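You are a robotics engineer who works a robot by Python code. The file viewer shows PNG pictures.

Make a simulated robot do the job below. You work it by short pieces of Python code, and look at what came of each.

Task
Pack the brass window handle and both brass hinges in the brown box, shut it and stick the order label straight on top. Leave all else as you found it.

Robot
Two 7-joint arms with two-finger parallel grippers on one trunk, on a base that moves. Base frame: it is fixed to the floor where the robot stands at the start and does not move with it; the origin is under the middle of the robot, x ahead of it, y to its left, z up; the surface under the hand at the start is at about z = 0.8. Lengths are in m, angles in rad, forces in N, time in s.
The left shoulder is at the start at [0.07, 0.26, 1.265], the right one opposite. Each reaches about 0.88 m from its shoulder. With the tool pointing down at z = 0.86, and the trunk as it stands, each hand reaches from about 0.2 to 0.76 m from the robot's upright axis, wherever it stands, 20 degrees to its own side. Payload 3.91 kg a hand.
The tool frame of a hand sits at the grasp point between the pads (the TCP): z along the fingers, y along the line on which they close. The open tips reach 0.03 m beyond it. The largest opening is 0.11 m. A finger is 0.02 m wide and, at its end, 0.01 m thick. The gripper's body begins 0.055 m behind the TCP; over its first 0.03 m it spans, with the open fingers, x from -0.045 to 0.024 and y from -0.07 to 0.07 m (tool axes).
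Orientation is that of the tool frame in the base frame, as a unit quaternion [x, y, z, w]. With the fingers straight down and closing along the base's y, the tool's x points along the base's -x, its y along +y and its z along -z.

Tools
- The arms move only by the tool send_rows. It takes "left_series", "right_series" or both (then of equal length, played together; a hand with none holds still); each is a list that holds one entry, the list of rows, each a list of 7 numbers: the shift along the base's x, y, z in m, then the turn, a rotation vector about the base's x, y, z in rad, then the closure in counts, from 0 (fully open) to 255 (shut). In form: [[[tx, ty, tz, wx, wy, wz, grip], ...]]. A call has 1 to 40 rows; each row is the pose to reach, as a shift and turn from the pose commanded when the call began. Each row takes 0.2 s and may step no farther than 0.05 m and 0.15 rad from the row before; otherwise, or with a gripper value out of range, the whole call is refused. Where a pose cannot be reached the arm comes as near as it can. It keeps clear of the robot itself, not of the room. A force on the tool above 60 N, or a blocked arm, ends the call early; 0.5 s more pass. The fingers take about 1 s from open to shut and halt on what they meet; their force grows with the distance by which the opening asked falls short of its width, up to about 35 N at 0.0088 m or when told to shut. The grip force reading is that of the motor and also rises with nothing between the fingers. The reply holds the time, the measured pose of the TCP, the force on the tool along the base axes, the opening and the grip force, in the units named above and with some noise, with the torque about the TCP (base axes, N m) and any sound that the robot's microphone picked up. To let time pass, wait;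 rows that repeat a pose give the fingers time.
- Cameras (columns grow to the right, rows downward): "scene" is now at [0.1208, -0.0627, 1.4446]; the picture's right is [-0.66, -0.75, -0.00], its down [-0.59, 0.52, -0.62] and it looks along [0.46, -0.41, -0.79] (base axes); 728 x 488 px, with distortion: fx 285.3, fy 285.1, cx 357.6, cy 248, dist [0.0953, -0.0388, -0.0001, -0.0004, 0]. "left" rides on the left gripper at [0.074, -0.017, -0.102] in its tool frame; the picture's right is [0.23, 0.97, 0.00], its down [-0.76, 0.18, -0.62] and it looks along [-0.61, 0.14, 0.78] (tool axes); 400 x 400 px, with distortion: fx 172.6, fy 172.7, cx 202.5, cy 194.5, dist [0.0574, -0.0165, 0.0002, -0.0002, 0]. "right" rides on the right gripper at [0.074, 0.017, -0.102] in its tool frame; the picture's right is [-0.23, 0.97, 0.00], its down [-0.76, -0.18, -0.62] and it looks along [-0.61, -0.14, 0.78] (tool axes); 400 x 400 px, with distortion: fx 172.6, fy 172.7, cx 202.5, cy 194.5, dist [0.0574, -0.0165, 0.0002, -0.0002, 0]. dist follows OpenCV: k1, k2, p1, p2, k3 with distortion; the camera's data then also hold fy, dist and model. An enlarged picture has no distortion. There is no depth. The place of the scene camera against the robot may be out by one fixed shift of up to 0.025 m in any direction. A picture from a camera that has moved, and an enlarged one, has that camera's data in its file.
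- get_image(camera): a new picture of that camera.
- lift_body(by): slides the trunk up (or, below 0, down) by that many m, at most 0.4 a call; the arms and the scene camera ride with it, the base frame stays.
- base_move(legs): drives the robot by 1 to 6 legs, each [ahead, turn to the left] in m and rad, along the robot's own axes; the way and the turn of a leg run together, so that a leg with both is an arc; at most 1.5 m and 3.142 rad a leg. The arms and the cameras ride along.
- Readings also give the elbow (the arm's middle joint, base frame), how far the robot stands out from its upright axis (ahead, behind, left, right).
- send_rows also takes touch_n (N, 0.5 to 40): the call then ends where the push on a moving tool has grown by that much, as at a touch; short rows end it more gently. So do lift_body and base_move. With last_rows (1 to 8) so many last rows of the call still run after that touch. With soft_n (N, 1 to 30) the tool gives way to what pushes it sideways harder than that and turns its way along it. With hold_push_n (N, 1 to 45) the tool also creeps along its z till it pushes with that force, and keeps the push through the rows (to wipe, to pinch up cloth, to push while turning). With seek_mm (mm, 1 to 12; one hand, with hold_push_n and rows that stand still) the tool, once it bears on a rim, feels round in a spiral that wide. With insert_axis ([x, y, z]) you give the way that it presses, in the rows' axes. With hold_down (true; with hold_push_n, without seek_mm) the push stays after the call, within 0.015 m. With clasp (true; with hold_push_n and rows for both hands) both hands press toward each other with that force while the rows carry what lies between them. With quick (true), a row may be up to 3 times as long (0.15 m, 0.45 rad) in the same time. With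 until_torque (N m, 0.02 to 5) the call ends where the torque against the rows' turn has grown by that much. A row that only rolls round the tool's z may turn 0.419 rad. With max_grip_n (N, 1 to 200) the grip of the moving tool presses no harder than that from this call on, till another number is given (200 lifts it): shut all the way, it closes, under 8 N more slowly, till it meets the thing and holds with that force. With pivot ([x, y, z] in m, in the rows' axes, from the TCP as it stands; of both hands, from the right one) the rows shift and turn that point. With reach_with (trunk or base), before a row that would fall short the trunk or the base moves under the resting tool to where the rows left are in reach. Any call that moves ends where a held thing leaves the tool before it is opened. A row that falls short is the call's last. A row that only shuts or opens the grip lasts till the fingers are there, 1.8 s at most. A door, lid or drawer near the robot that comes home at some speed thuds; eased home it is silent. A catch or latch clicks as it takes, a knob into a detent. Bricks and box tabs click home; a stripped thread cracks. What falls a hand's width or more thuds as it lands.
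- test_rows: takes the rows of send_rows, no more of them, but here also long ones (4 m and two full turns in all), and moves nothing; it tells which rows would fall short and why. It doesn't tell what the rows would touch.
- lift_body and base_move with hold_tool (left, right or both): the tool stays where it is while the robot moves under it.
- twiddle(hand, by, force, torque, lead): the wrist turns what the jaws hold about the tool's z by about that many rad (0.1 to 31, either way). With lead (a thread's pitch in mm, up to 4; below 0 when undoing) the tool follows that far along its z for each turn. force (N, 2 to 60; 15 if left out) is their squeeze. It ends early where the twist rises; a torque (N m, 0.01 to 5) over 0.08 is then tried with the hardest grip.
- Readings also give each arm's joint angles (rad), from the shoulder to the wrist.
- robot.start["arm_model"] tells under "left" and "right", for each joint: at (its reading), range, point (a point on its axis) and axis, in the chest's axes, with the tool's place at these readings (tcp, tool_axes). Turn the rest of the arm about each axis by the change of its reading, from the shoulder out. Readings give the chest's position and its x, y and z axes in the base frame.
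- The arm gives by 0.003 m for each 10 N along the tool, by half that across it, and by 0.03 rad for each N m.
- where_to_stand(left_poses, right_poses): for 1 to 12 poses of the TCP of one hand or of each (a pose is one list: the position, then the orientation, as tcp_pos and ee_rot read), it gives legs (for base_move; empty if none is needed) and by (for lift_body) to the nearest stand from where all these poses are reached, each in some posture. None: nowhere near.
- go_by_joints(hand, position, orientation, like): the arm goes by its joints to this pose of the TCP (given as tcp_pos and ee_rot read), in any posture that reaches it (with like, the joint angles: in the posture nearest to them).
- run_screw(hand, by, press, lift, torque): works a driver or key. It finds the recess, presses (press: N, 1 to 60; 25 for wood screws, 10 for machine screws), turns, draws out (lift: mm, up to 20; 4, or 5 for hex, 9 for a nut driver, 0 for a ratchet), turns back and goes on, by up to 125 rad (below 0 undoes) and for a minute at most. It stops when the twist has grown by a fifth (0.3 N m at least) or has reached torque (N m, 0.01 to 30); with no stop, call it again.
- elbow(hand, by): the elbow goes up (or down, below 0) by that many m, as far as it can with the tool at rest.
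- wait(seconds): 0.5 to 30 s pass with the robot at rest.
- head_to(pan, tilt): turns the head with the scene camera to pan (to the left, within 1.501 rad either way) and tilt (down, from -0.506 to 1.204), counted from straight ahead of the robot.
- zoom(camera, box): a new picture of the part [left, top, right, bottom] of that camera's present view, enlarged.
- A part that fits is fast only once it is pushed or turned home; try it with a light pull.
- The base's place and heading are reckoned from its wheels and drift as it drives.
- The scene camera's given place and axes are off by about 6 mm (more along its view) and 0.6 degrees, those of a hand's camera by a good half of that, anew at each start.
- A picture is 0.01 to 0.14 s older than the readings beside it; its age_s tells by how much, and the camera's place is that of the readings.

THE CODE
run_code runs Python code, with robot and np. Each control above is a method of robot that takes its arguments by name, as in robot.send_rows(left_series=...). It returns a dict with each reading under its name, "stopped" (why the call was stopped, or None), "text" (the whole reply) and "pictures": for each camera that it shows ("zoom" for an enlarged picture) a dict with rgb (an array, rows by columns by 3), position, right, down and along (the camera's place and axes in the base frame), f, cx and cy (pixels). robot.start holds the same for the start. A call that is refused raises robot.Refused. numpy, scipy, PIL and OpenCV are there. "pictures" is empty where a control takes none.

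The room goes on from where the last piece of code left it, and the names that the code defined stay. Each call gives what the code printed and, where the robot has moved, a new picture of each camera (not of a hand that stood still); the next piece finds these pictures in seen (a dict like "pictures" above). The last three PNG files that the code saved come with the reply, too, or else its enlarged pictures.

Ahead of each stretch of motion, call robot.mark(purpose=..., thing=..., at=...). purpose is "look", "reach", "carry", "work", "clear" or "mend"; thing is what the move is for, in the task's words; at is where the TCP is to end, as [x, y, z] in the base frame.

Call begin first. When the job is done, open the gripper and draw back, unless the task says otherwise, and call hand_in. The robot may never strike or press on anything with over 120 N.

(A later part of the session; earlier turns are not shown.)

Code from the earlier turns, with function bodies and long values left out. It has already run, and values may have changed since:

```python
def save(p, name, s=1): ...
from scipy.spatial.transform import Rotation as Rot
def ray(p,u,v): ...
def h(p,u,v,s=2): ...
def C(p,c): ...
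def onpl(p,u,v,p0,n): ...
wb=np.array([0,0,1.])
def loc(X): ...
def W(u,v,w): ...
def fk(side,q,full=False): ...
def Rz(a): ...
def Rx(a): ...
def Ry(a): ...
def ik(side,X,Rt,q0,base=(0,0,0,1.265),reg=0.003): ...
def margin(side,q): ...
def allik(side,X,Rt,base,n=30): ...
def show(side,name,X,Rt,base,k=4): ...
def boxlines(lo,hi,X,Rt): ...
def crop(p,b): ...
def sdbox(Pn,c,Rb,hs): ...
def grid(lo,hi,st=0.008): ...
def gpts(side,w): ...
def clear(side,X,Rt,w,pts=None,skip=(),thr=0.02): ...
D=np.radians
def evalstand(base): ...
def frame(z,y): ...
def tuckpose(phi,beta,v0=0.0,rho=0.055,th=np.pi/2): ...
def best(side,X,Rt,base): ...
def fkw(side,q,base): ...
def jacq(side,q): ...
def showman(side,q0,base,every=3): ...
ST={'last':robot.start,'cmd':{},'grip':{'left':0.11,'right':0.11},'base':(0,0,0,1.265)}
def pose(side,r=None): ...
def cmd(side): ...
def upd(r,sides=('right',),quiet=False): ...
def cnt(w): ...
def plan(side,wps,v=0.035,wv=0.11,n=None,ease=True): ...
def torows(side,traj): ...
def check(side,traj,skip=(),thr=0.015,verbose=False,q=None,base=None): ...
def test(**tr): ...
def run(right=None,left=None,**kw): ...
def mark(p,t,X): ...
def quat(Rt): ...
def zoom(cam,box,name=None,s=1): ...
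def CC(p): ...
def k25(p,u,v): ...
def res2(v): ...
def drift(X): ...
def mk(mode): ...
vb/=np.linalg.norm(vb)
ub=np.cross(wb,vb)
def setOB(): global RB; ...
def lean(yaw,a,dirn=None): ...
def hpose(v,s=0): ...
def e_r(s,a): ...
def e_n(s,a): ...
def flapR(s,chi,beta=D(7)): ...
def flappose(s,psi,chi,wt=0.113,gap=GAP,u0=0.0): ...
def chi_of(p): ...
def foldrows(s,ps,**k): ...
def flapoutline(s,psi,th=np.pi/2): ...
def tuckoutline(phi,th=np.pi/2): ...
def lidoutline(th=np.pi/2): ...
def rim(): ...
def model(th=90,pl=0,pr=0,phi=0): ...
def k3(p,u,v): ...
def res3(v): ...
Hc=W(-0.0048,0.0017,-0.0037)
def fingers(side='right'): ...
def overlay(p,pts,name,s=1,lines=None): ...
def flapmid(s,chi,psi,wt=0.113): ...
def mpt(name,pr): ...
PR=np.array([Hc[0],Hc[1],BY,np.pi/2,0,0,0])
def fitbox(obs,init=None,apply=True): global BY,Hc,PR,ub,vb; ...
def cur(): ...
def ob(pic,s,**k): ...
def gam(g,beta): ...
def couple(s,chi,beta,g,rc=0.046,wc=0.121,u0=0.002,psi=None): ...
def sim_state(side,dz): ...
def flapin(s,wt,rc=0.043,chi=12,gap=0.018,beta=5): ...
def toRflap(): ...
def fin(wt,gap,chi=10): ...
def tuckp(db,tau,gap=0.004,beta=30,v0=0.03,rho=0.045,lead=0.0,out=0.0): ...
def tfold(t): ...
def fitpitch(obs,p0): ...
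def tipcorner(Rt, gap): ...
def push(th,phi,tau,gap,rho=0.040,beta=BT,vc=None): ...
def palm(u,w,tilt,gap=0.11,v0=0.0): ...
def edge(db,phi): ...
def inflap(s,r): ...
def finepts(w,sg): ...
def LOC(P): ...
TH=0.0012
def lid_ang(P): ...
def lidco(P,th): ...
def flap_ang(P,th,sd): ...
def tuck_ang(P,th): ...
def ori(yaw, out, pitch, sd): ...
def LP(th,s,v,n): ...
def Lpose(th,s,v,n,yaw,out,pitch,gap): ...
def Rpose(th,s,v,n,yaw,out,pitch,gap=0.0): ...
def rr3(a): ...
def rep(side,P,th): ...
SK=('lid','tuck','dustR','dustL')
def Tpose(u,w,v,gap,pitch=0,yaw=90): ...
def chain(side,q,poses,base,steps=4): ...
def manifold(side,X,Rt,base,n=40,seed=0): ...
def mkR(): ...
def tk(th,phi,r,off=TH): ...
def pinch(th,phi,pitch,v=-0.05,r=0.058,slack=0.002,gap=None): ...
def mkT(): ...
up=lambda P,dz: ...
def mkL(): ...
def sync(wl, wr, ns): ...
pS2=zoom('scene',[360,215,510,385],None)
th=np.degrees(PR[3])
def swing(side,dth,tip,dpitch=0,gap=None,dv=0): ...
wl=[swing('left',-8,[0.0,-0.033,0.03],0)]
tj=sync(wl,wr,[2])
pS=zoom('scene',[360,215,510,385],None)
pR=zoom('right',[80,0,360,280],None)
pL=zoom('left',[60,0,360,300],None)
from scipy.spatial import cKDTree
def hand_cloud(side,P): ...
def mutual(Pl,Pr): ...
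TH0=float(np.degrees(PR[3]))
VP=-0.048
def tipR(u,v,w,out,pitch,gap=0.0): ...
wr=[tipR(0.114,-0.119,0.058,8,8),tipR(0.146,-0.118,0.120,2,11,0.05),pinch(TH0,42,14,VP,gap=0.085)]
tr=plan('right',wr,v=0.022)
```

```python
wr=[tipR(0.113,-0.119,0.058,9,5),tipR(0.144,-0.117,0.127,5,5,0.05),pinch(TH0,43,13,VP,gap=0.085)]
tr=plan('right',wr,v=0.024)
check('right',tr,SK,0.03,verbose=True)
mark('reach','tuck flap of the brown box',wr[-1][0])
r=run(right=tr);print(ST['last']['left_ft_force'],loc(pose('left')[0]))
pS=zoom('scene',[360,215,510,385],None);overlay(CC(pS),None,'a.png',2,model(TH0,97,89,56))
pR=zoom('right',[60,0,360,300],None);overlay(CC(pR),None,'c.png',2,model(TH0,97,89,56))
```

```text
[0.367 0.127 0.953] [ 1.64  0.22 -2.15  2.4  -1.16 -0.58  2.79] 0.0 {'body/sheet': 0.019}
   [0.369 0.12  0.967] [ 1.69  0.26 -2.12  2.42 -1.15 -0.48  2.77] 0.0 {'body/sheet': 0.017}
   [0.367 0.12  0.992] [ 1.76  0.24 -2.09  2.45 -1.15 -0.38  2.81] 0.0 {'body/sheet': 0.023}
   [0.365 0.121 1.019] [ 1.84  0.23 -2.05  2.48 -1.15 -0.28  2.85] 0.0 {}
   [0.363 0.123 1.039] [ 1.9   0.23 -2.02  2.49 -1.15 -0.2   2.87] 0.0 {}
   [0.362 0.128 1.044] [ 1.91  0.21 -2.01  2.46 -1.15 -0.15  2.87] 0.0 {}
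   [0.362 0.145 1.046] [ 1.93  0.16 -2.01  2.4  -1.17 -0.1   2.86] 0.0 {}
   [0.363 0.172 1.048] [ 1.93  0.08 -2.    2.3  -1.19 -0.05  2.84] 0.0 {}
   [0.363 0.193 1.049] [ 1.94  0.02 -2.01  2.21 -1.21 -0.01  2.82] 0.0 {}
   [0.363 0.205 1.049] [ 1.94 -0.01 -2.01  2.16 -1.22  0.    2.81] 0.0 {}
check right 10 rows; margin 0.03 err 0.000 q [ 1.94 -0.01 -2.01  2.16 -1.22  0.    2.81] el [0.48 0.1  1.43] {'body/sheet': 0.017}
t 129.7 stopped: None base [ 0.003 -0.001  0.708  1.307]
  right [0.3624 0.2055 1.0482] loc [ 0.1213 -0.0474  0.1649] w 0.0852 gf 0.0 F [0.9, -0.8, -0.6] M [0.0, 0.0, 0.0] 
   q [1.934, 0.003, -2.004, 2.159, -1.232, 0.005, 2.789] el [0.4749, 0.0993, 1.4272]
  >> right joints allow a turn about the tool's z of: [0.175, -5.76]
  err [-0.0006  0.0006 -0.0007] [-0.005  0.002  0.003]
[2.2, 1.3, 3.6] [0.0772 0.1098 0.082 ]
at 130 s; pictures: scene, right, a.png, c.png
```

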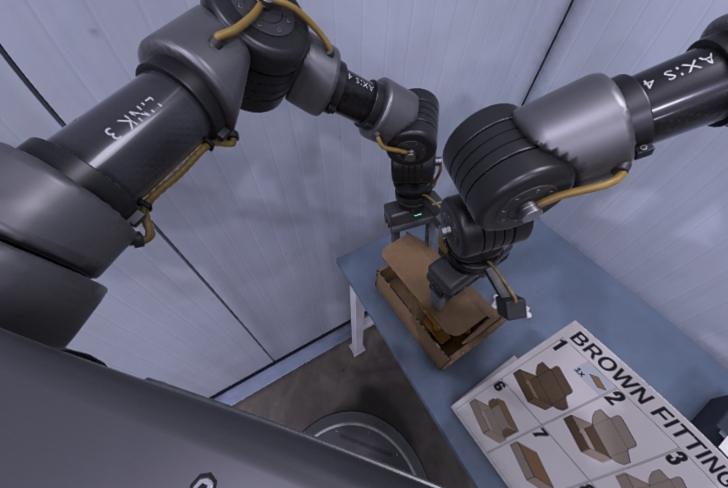

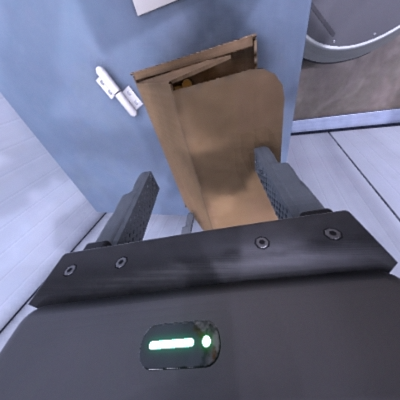

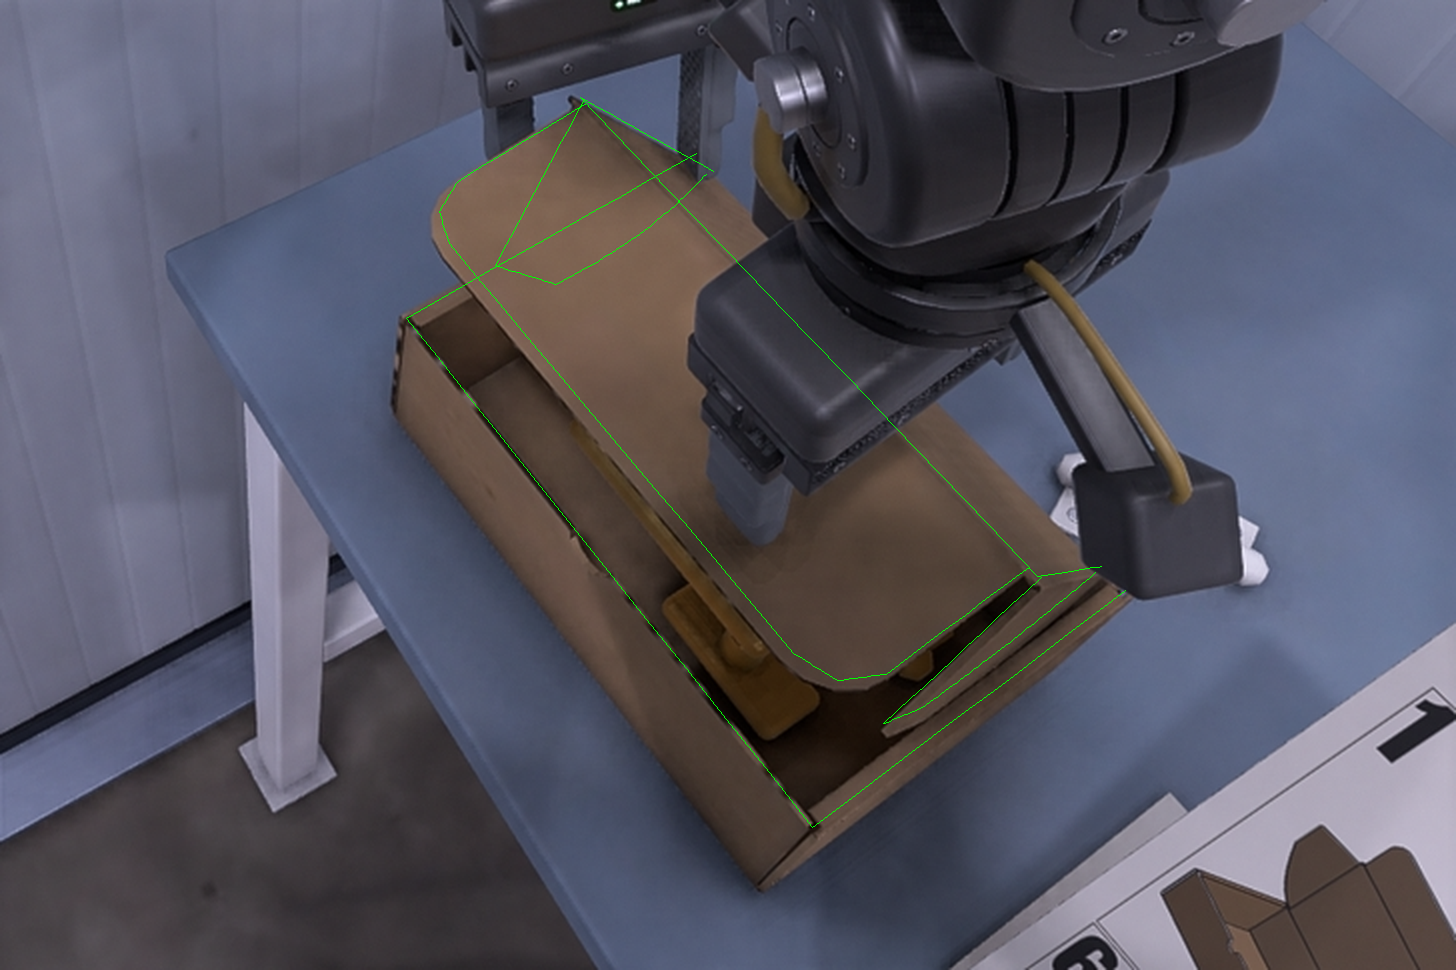

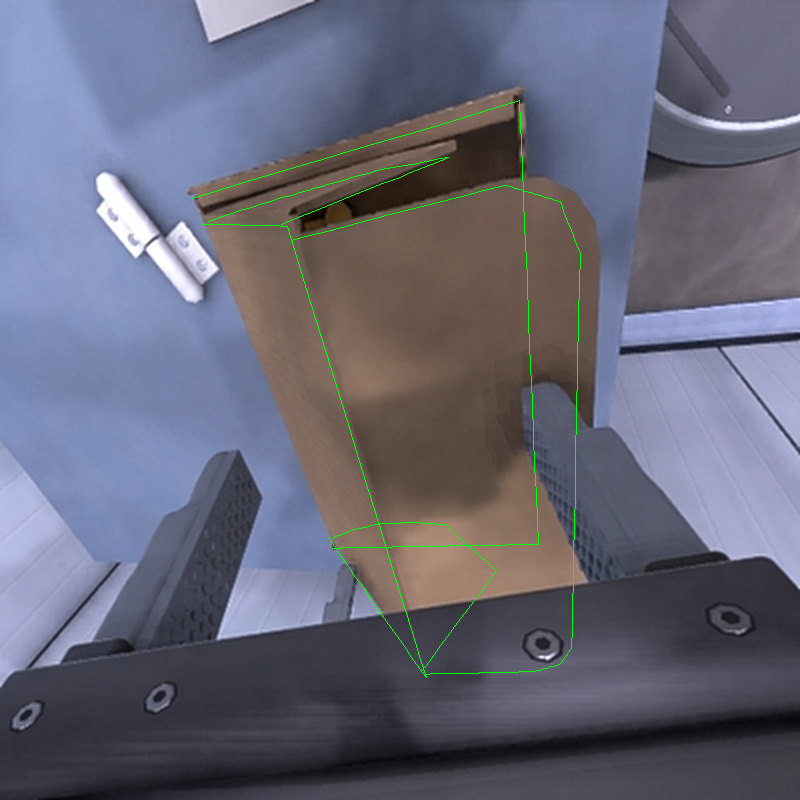

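```python
fitbox(ob(pS,2,FLtop=(401,316),FRtop=(814,827),lidL=(572,98),lidR=(1036,588),FLbot=(393,411),FRbot=(760,890),Rtip=(883,735))+ob(pR,2,FRtop=(520,90),BRtop=(190,190),lidR=(292,211),Rtip=(455,146)),dict(th=49,pr=88,phi=56))
# free edge of the tuck flap from both cameras
pe=[onpl(*h(CC(pS),u_,v_),Hc+v*vb,vb) for u_,v_,v in[(700,560,-0.045)]]
from scipy.optimize import least_squares
def f(p):
    Q=W(p[0],0,p[1]);o=[]
    for pic,u_,v_ in[(pS,480,300),(pS,620,470),(pS,760,635),(pR,600,300),(pR,597,400)]:
        oo,d=ray(*h(CC(pic),u_,v_));n=np.cross(d,vb);n/=np.linalg.norm(n);o.append((Q-oo)@n)
    return o
s=least_squares(f,[0.175,0.11]);c=np.array([np.cos(PR[3]),np.sin(PR[3])])*0.1535;d=s.x-c
print('edge',s.x,s.fun,'len',np.linalg.norm(d),'phi',np.degrees(PR[3]-np.arctan2(d[1],d[0])))
TH0=float(np.degrees(PR[3]))
wr=[pinch(TH0,58,14,VP,r=0.06,gap=0.085),pinch(48,82,16,VP,r=0.06,slack=0.003),pinch(45,101,17,VP,r=0.06,slack=0.001)]
tr=plan('right',wr,v=0.012)
for a in tr: rep('right',a,47);print('      gap %.3f mutual'%a[2],mutual(cmd('left')+(0.066,),a))
check('right',tr,SK,0.03);test(right=tr)
```

```text
shift [ 0.0002 -0.0008] yaw 0.2 th 49.4 pl 98.0 pr 87.5 phi 56.0 res {'FLtop': 1.1, 'FRtop': 0.8, 'lidL': 1.1, 'lidR': 0.9, 'FLbot': 0.5, 'FRbot': 0.5, 'Rtip': 1.1, 'BRtop': 0.8}
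edge [0.1785 0.1115] [-0.0001  0.0003 -0.0003 -0.0003  0.0002] len 0.078767170487806 phi 53.09647135487627
r th 47 tcp [ 0.122 -0.048  0.162] lid None flap None tuck(f) (40.3, 0.062, -0.038) tuck(b) None lid(b) None low 0.121
      gap 0.085 mutual 0.038
r th 47 tcp [ 0.124 -0.048  0.154] lid (60.8, 0.154, -0.038) flap None tuck(f) (48.2, 0.064, -0.058) tuck(b) None lid(b) None low 0.112
      gap 0.085 mutual 0.038
r th 47 tcp [ 0.126 -0.048  0.143] lid (57.3, 0.146, -0.058) flap None tuck(f) (58.4, 0.065, -0.038) tuck(b) None lid(b) None low 0.101
      gap 0.084 mutual 0.037
r th 47 tcp [ 0.127 -0.048  0.131] lid (53.1, 0.139, -0.058) flap None tuck(f) (69.7, 0.055, -0.038) tuck(b) None lid(b) None low 0.090
      gap 0.076 mutual 0.036
r th 47 tcp [ 0.127 -0.048  0.12 ] lid (49.2, 0.132, -0.058) flap None tuck(f) (80.8, 0.057, -0.038) tuck(b) (17.6, 0.077, -0.06) lid(b) None low 0.079
      gap 0.071 mutual 0.035
r th 47 tcp [ 0.125 -0.048  0.109] lid (46.9, 0.123, -0.058) flap None tuck(f) (90.9, 0.061, -0.038) tuck(b) (27.1, 0.074, -0.06) lid(b) None low 0.068
      gap 0.070 mutual 0.036
r th 47 tcp [ 0.121 -0.048  0.102] lid (45.9, 0.115, -0.058) flap None tuck(f) (97.7, 0.061, -0.038) tuck(b) (34.0, 0.077, -0.06) lid(b) None low 0.060
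      gap 0.069 mutual 0.035
r th 47 tcp [ 0.119 -0.048  0.098] lid (45.5, 0.111, -0.048) flap None tuck(f) (101.3, 0.061, -0.05) tuck(b) (35.3, 0.073, -0.036) lid(b) None low 0.057
      gap 0.069 mutual 0.035
check right 8 rows; margin 0.14 err 0.000 q [ 1.79 -0.1  -2.13  2.09 -1.24 -0.17  2.84] el [0.46 0.14 1.37] {}
every row is in reach
at 130 s; pictures: scene
```

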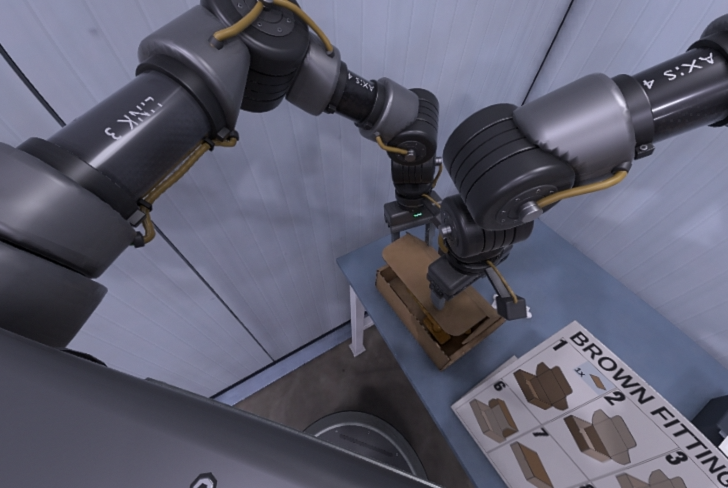

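```python
G=0.076
def pinch2(th,phi,r=0.058,slack=0.001):
    n=r*np.sin(D(phi))-TH*np.cos(D(phi))+TH+slack
    return pinch(th,phi,np.degrees(np.arcsin(n/G))-th,VP,r=r,gap=G)
wr=[pinch(TH0,56,13,VP,r=0.058,gap=G),pinch(45,84,12,VP,r=0.058,gap=G),pinch2(38,109)]
tr=plan('right',wr,v=0.012);tr=[(X,Rt,G) for X,Rt,w in tr]
for a in tr: rep('right',a,45);print('      gap %.3f mutual'%a[2],mutual(cmd('left')+(0.066,),a))
q=check('right',tr,SK,0.03);check('right',[pinch2(33,109),pinch2(28,109),pinch2(24,108)],SK,0.03,True,q);test(right=tr)
mark('work','tuck flap of the brown box',wr[-1][0])
r=run(right=tr,touch_n=12);print(ST['last']['left_ft_force'],loc(pose('left')[0]))
pS=zoom('scene',[360,215,510,385],None);overlay(CC(pS),None,'a.png',2,model(38,97,88,109))
pR=zoom('right',[60,0,360,300],None);overlay(CC(pR),None,'c.png',2,model(38,97,88,109))
pL=zoom('left',[60,0,360,300],None);overlay(CC(pL),None,'b.png',2,model(38,97,88,109))
```

```text
r th 45 tcp [ 0.123 -0.048  0.162] lid None flap None tuck(f) (32.3, 0.056, -0.038) tuck(b) None lid(b) None low 0.122
      gap 0.076 mutual 0.039
r th 45 tcp [ 0.126 -0.048  0.154] lid (61.3, 0.154, -0.038) flap None tuck(f) (40.7, 0.058, -0.038) tuck(b) None lid(b) None low 0.114
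      gap 0.076 mutual 0.039
r th 45 tcp [ 0.127 -0.048  0.143] lid (55.3, 0.148, -0.038) flap None tuck(f) (51.4, 0.059, -0.058) tuck(b) None lid(b) None low 0.103
      gap 0.076 mutual 0.037
r th 45 tcp [ 0.126 -0.048  0.132] lid (52.8, 0.138, -0.038) flap None tuck(f) (63.0, 0.05, -0.058) tuck(b) None lid(b) None low 0.092
      gap 0.076 mutual 0.035
r th 45 tcp [ 0.125 -0.048  0.12 ] lid (50.0, 0.128, -0.038) flap None tuck(f) (75.0, 0.054, -0.058) tuck(b) (9.3, 0.075, -0.036) lid(b) None low 0.081
      gap 0.076 mutual 0.033
r th 45 tcp [ 0.123 -0.048  0.109] lid (47.0, 0.118, -0.058) flap None tuck(f) (85.1, 0.059, -0.038) tuck(b) (21.7, 0.077, -0.06) lid(b) None low 0.070
      gap 0.076 mutual 0.033
r th 45 tcp [ 0.12  -0.048  0.098] lid (44.2, 0.108, -0.058) flap None tuck(f) (93.4, 0.062, -0.038) tuck(b) (28.6, 0.075, -0.06) lid(b) None low 0.059
      gap 0.076 mutual 0.033
r th 45 tcp [ 0.115 -0.048  0.088] lid (41.6, 0.098, -0.058) flap None tuck(f) (100.8, 0.06, -0.038) tuck(b) (27.9, 0.064, -0.06) lid(b) None low 0.049
      gap 0.076 mutual 0.032
r th 45 tcp [ 0.112 -0.048  0.08 ] lid (39.7, 0.09, -0.058) flap None tuck(f) (106.3, 0.06, -0.038) tuck(b) (27.4, 0.056, -0.06) lid(b) (56.3, 0.154, -0.06) low 0.042
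      gap 0.076 mutual 0.032
r th 45 tcp [ 0.109 -0.048  0.077] lid (38.7, 0.086, -0.043) flap None tuck(f) (109.1, 0.06, -0.038) tuck(b) (27.0, 0.052, -0.036) lid(b) (56.2, 0.15, -0.036) low 0.038
      gap 0.076 mutual 0.031
check right 10 rows; margin 0.18 err 0.000 q [ 1.73 -0.   -2.14  2.04 -1.17 -0.18  2.69] el [0.49 0.11 1.35] {}
   [0.368 0.204 0.95 ] [ 1.72 -0.09 -2.17  2.03 -1.22 -0.23  2.79] 0.0 {'fing/front': 0.025}
   [0.362 0.204 0.94 ] [ 1.69 -0.18 -2.21  2.02 -1.28 -0.26  2.89] 0.0 {'fing/front': 0.011}
   [0.357 0.204 0.932] [ 1.67 -0.26 -2.25  2.   -1.33 -0.28  2.97] 0.0 {'fing/front': 0.001}
check right 3 rows; margin 0.03 err 0.000 q [ 1.67 -0.26 -2.25  2.   -1.33 -0.28  2.97] el [0.42 0.17 1.32] {'fing/front': 0.001}
every row is in reach
t 134.7 stopped: None base [ 0.003 -0.001  0.708  1.306]
  right [0.376  0.2052 0.9617] loc [ 0.1074 -0.0471  0.0784] w 0.0767 gf 3.8 F [2.3, -1.5, 2.0] M [-0.01, -0.09, 0.07] 
   q [1.74, 0.007, -2.138, 2.037, -1.164, -0.171, 2.677] el [0.4912, 0.1097, 1.3553]
  >> right joints allow a turn about the tool's z of: [0.349, -5.76]
  err [0.002  0.0009 0.0016] [-0.005 -0.001  0.003]
[-0.6, 1.9, 1.3] [0.0768 0.1115 0.0805]
at 135 s; pictures: scene, right, a.png, c.png, b.png
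```

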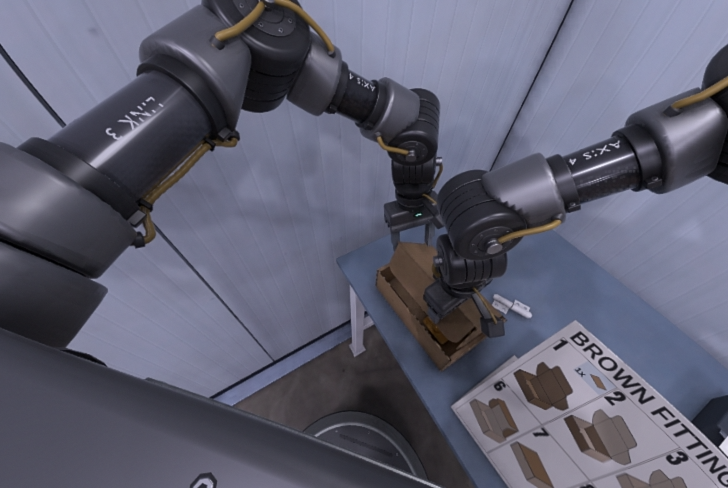

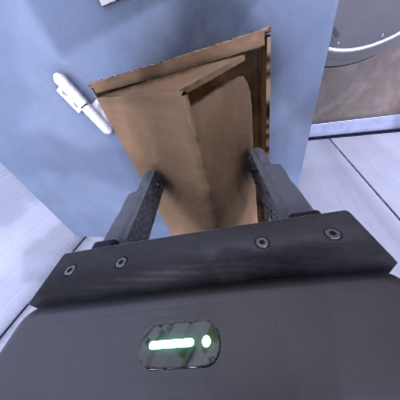

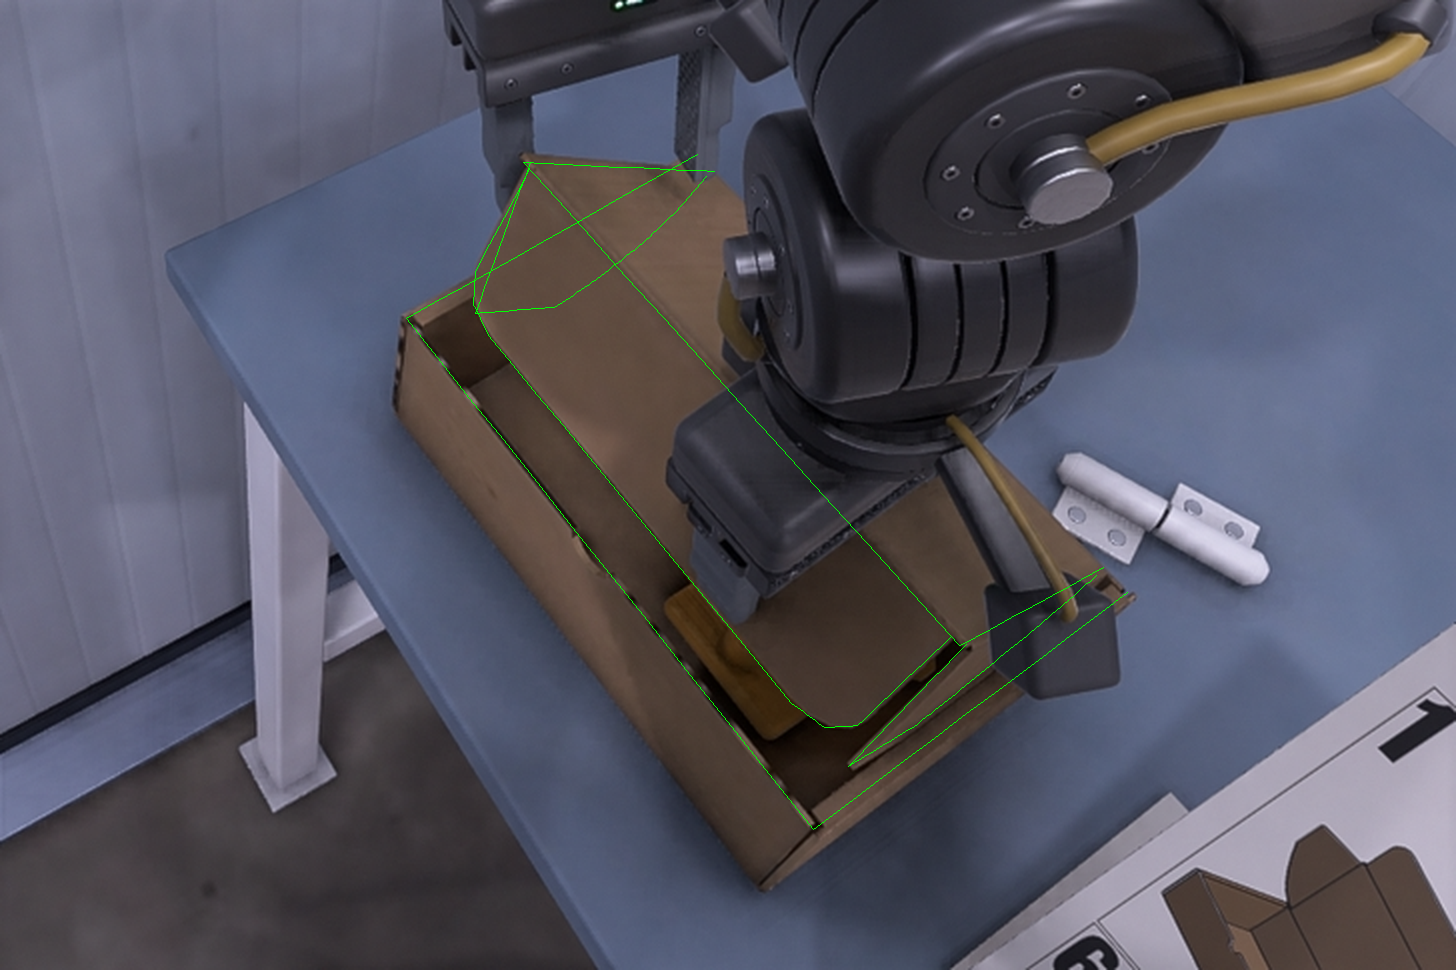

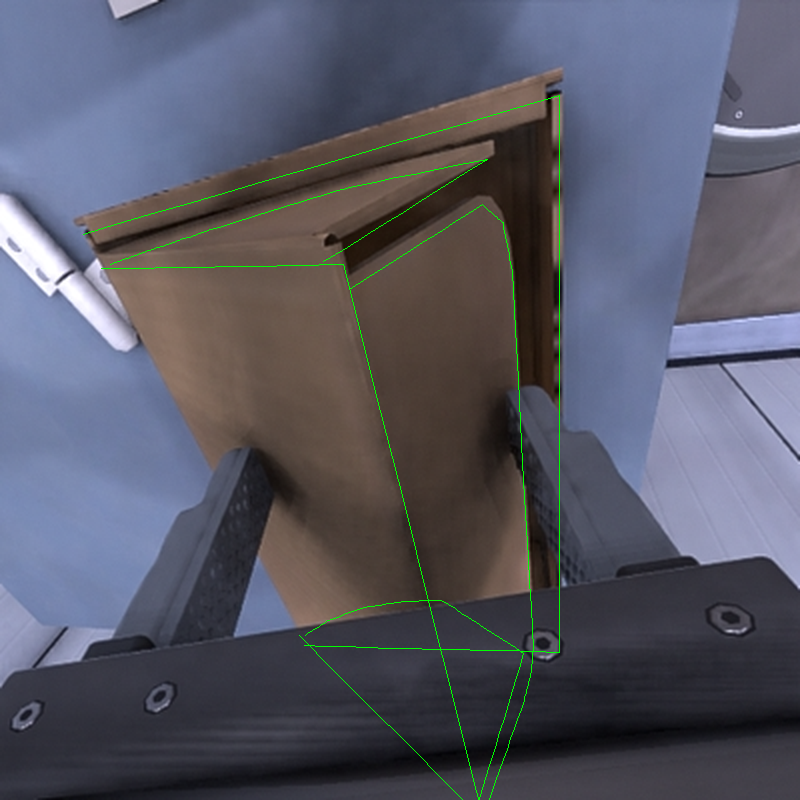

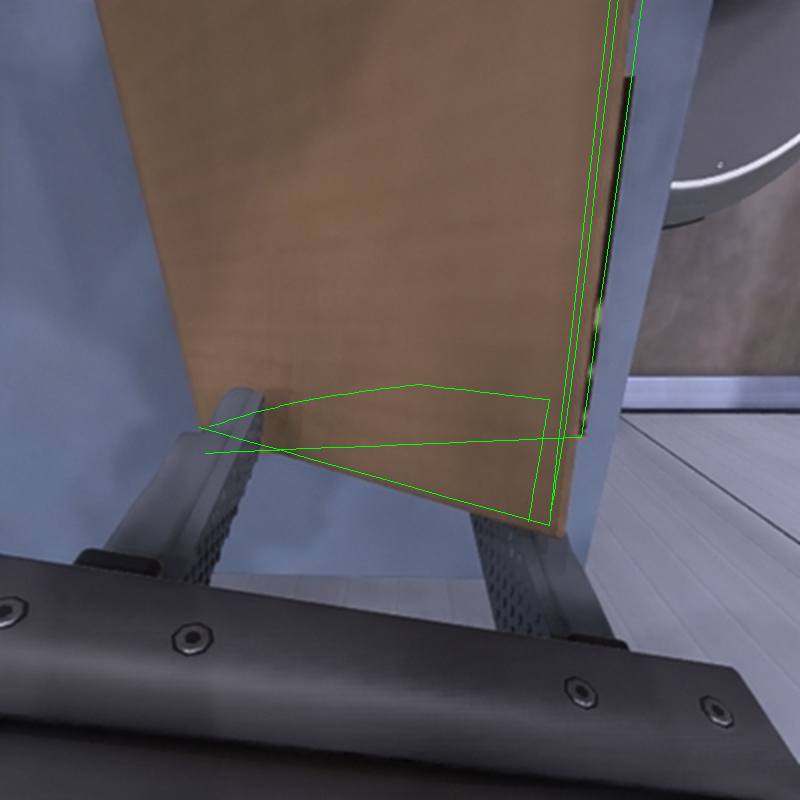

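```python
Xl,Rl=cmd('left')
wl=[(Xl+0.016*vb+0.012*wb,Rl,0.066),(Xl+0.022*vb+0.10*wb,Rl,0.066)]
wr=[pinch2(33,109,r=0.056),pinch2(24.5,107,r=0.053)]
tj=sync(wl,wr,[2,3]);tj['right']=[(X,Rt,G) for X,Rt,w in tj['right']]
for a,b in zip(tj['left'],tj['right']): rep('right',b,40);print('      mutual',mutual(a,b))
check('left',tj['left'],SK,0.06);check('right',tj['right'],SK,0.03);test(**tj)
mark('work','tuck flap of the brown box',wr[-1][0])
r=run(**tj,touch_n=10)
pS=zoom('scene',[360,215,510,385],None);overlay(CC(pS),None,'a.png',2,model(24.5,88,88,107))
pR=zoom('right',[60,0,360,300],None);overlay(CC(pR),None,'c.png',2,model(24.5,88,88,107))
pL=zoom('left',[60,0,360,300],None);overlay(CC(pL),None,'b.png',2,model(24.5,88,88,107))
```

```text
r th 40 tcp [ 0.11  -0.048  0.075] lid (37.9, 0.086, -0.038) flap None tuck(f) (109.1, 0.059, -0.043) tuck(b) (26.3, 0.052, -0.036) lid(b) (55.6, 0.149, -0.052) low 0.036
      mutual 0.036
r th 40 tcp [ 0.112 -0.048  0.072] lid (36.2, 0.085, -0.056) flap None tuck(f) (109.2, 0.059, -0.038) tuck(b) (24.9, 0.051, -0.036) lid(b) (54.3, 0.148, -0.036) low 0.033
      mutual 0.044
r th 40 tcp [ 0.114 -0.048  0.068] lid (33.7, 0.085, -0.043) flap None tuck(f) (109.1, 0.058, -0.038) tuck(b) (22.9, 0.05, -0.036) lid(b) (52.3, 0.147, -0.036) low 0.027
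      mutual 0.056
r th 40 tcp [ 0.116 -0.048  0.063] lid (31.0, 0.084, -0.038) flap None tuck(f) (108.7, 0.057, -0.045) tuck(b) (20.8, 0.049, -0.06) lid(b) (50.1, 0.147, -0.044) low 0.021
      mutual 0.062
r th 40 tcp [ 0.119 -0.048  0.058] lid (28.2, 0.084, -0.05) flap None tuck(f) (108.1, 0.056, -0.048) tuck(b) (18.9, 0.049, -0.036) lid(b) (47.7, 0.146, -0.036) low 0.015
      mutual 0.065
r th 40 tcp [ 0.121 -0.048  0.054] lid (26.2, 0.085, -0.051) flap None tuck(f) (107.5, 0.055, -0.038) tuck(b) (17.6, 0.049, -0.044) lid(b) (45.9, 0.146, -0.036) low 0.010
      mutual 0.076
r th 40 tcp [ 0.122 -0.048  0.052] lid (25.2, 0.085, -0.043) flap None tuck(f) (107.1, 0.055, -0.038) tuck(b) (17.0, 0.049, -0.044) lid(b) (44.9, 0.146, -0.044) low 0.008
      mutual 0.078
check left 7 rows; margin 0.30 err 0.000 q [ 1.91  0.05 -2.16  1.43 -0.88  0.54 -2.68] el [0.17 0.47 1.42] {'fing/sideL': 0.048, 'fore/wallL': 0.049, 'elbow/wallL': 0.024, 'upper/wallL': 0.046}
check right 7 rows; margin 0.13 err 0.000 q [ 1.68 -0.17 -2.21  2.01 -1.26 -0.27  2.87] el [0.45 0.15 1.33] {'fing/front': 0.008}
every row is in reach
t 139.5 stopped: None base [ 0.003 -0.001  0.708  1.306]
  right [0.3615 0.2047 0.9367] loc [ 0.1219 -0.0476  0.0534] w 0.0766 gf 3.4 F [-0.3, 1.9, 4.3] M [0.05, -0.22, 0.06] 
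   q [1.684, -0.161, -2.204, 2.016, -1.271, -0.269, 2.862] el [0.4464, 0.153, 1.3304]
  left [0.4047 0.3854 1.0624] loc [0.0782 0.133  0.1791] w 0.0655 gf 0.0 F [-0.4, 0.0, 0.4] M [0.02, 0.01, 0.0] 
   q [1.902, 0.045, -2.159, 1.415, -0.878, 0.539, -2.684] el [0.1669, 0.4728, 1.4132]
  >> left joints allow a turn about the tool's z of: [0.524, -5.934]
  >> right joints allow a turn about the tool's z of: [0.175, -5.934]
  err [0.0004 0.0004 0.001 ] [-0.002 -0.003  0.002]
  err [-0.0012 -0.0001 -0.0028] [-0.003 -0.     0.002]
at 140 s; pictures: scene, right, left, a.png, c.png, b.png
```

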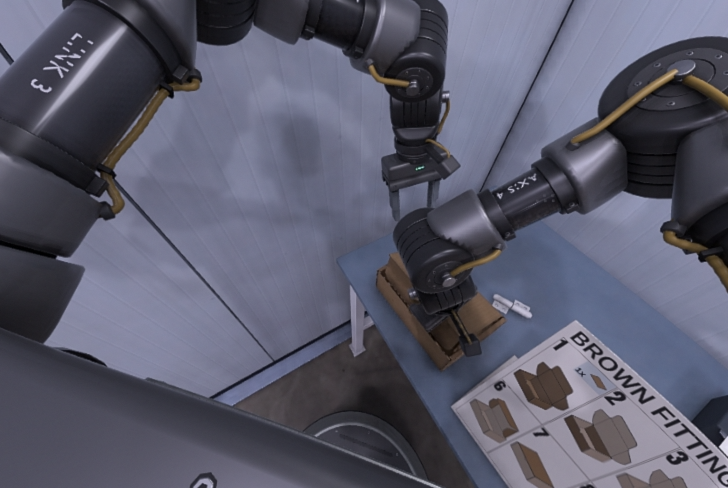

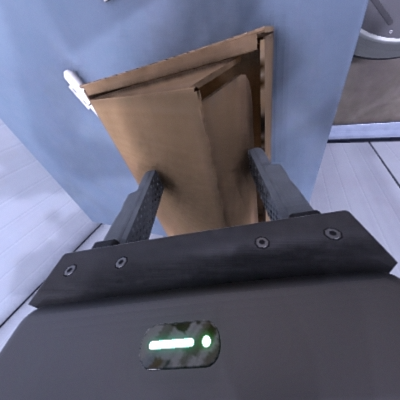

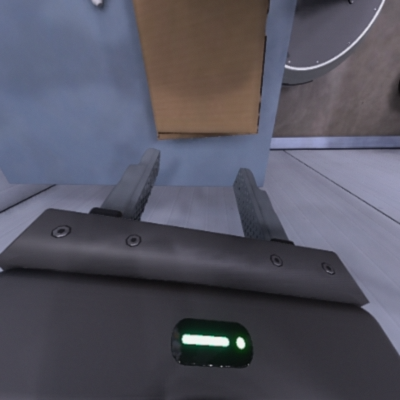

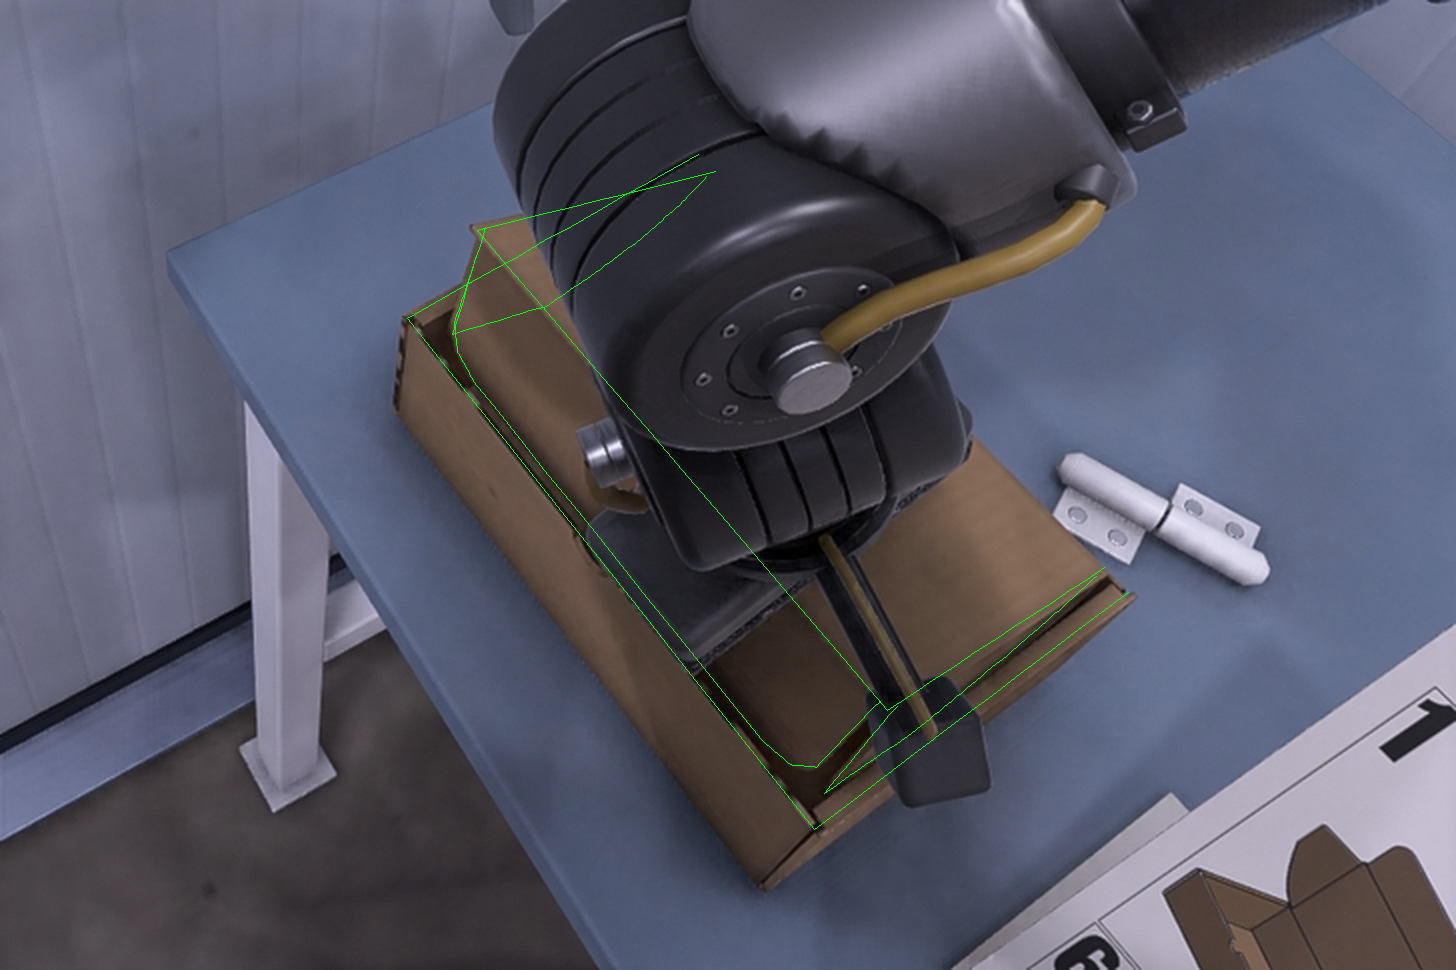

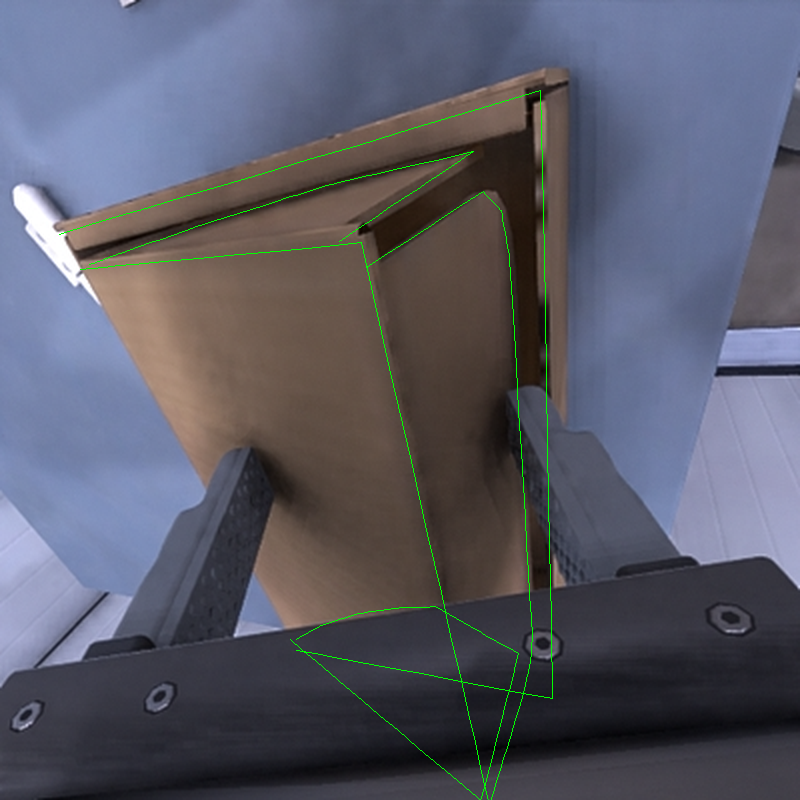

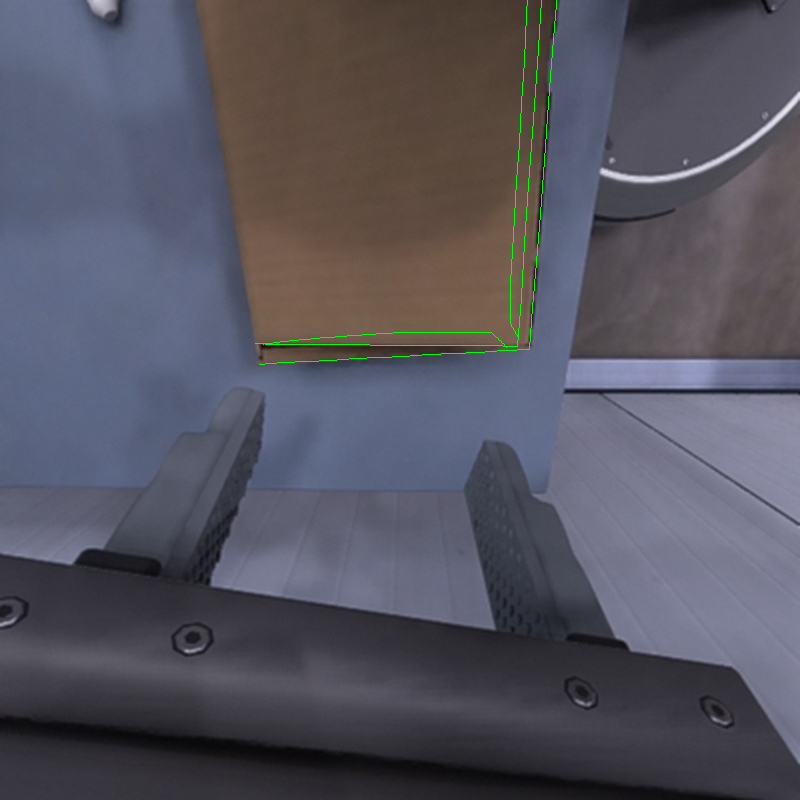

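```python
def rearpose(th,pitch,s=0.085,dn=0.0):
    Rt=ori(90,0,pitch,-1);extra=max(0,0.01*np.sin(D(-pitch-th)))
    return LP(th,s,VP,-TH-extra+dn)-Rt@np.array([0,-G/2,0.03]),Rt,G
wr=[rearpose(23,8),rearpose(17,0),rearpose(8,-5),rearpose(0,-7,dn=0.003)]
tr=plan('right',wr,v=0.012,wv=0.09)
for a in tr:
    fr=LOC(finepts(G,1)@a[1].T+a[0]);print(loc(a[0]).round(3),rr3(lid_ang(finepts(G,-1)@a[1].T+a[0])),'front u %.3f w %.3f'%(fr[:,0].min(),fr[:,2].min()),mutual(cmd('left')+(0.066,),a))
check('right',tr,SK,0.02);test(right=tr)
mark('work','lid of the brown box',wr[-1][0])
r=run(right=tr,touch_n=12)
pS=zoom('scene',[360,215,510,385],None);overlay(CC(pS),None,'a.png',2,model(0,88,88,90))
pR=zoom('right',[60,0,360,300],None);overlay(CC(pR),None,'c.png',2,model(0,88,88,90))
pL=zoom('left',[100,0,320,220],None);save(pL,'b.png',2)
```

```text
[ 0.122 -0.048  0.054] (25.4, 0.085, -0.043) front u 0.148 w 0.011 0.073
[ 0.121 -0.048  0.057] (25.2, 0.085, -0.053) front u 0.150 w 0.016 0.063
[ 0.12  -0.048  0.059] (23.8, 0.085, -0.04) front u 0.152 w 0.021 0.054
[ 0.119 -0.048  0.058] (20.9, 0.085, -0.041) front u 0.155 w 0.024 0.046
[ 0.119 -0.048  0.056] (16.8, 0.085, -0.043) front u 0.157 w 0.026 0.04
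[ 0.119 -0.048  0.046] (7.7, 0.085, -0.043) front u 0.153 w 0.019 0.036
[ 0.119 -0.048  0.038] (1.1, 0.075, -0.05) front u 0.152 w 0.013 0.034
[ 0.119 -0.048  0.034] (-2.3, 0.075, -0.043) front u 0.151 w 0.009 0.034
check right 8 rows; margin 0.16 err 0.000 q [ 1.6   0.18 -2.11  1.91 -0.96 -0.06  2.38] el [0.54 0.06 1.3 ] {'fing/front': 0.009}
every row is in reach
t 141.2 stopped: stopped in row 6 (right hand): the held thing left the tool; the commanded pose is now the measured one base [ 0.003 -0.001  0.708  1.307]
  right [0.3641 0.2041 0.9392] loc [ 0.1193 -0.0482  0.0559] w 0.0753 gf 0.0 F [0.3, 0.2, 0.4] M [0.01, -0.01, -0.02] 
   q [1.679, 0.072, -2.131, 1.995, -1.075, -0.143, 2.564] el [0.5105, 0.0933, 1.3337]
  >> right joints allow a turn about the tool's z of: [0.524, -5.585]
  >> stopped in row 6 (right hand): the held thing left the tool; the commanded pose is now the measured one
  err [-0.0003 -0.0002  0.0221] [-0.008 -0.184  0.006]
at 141 s; pictures: scene, right, a.png, c.png, b.png
```

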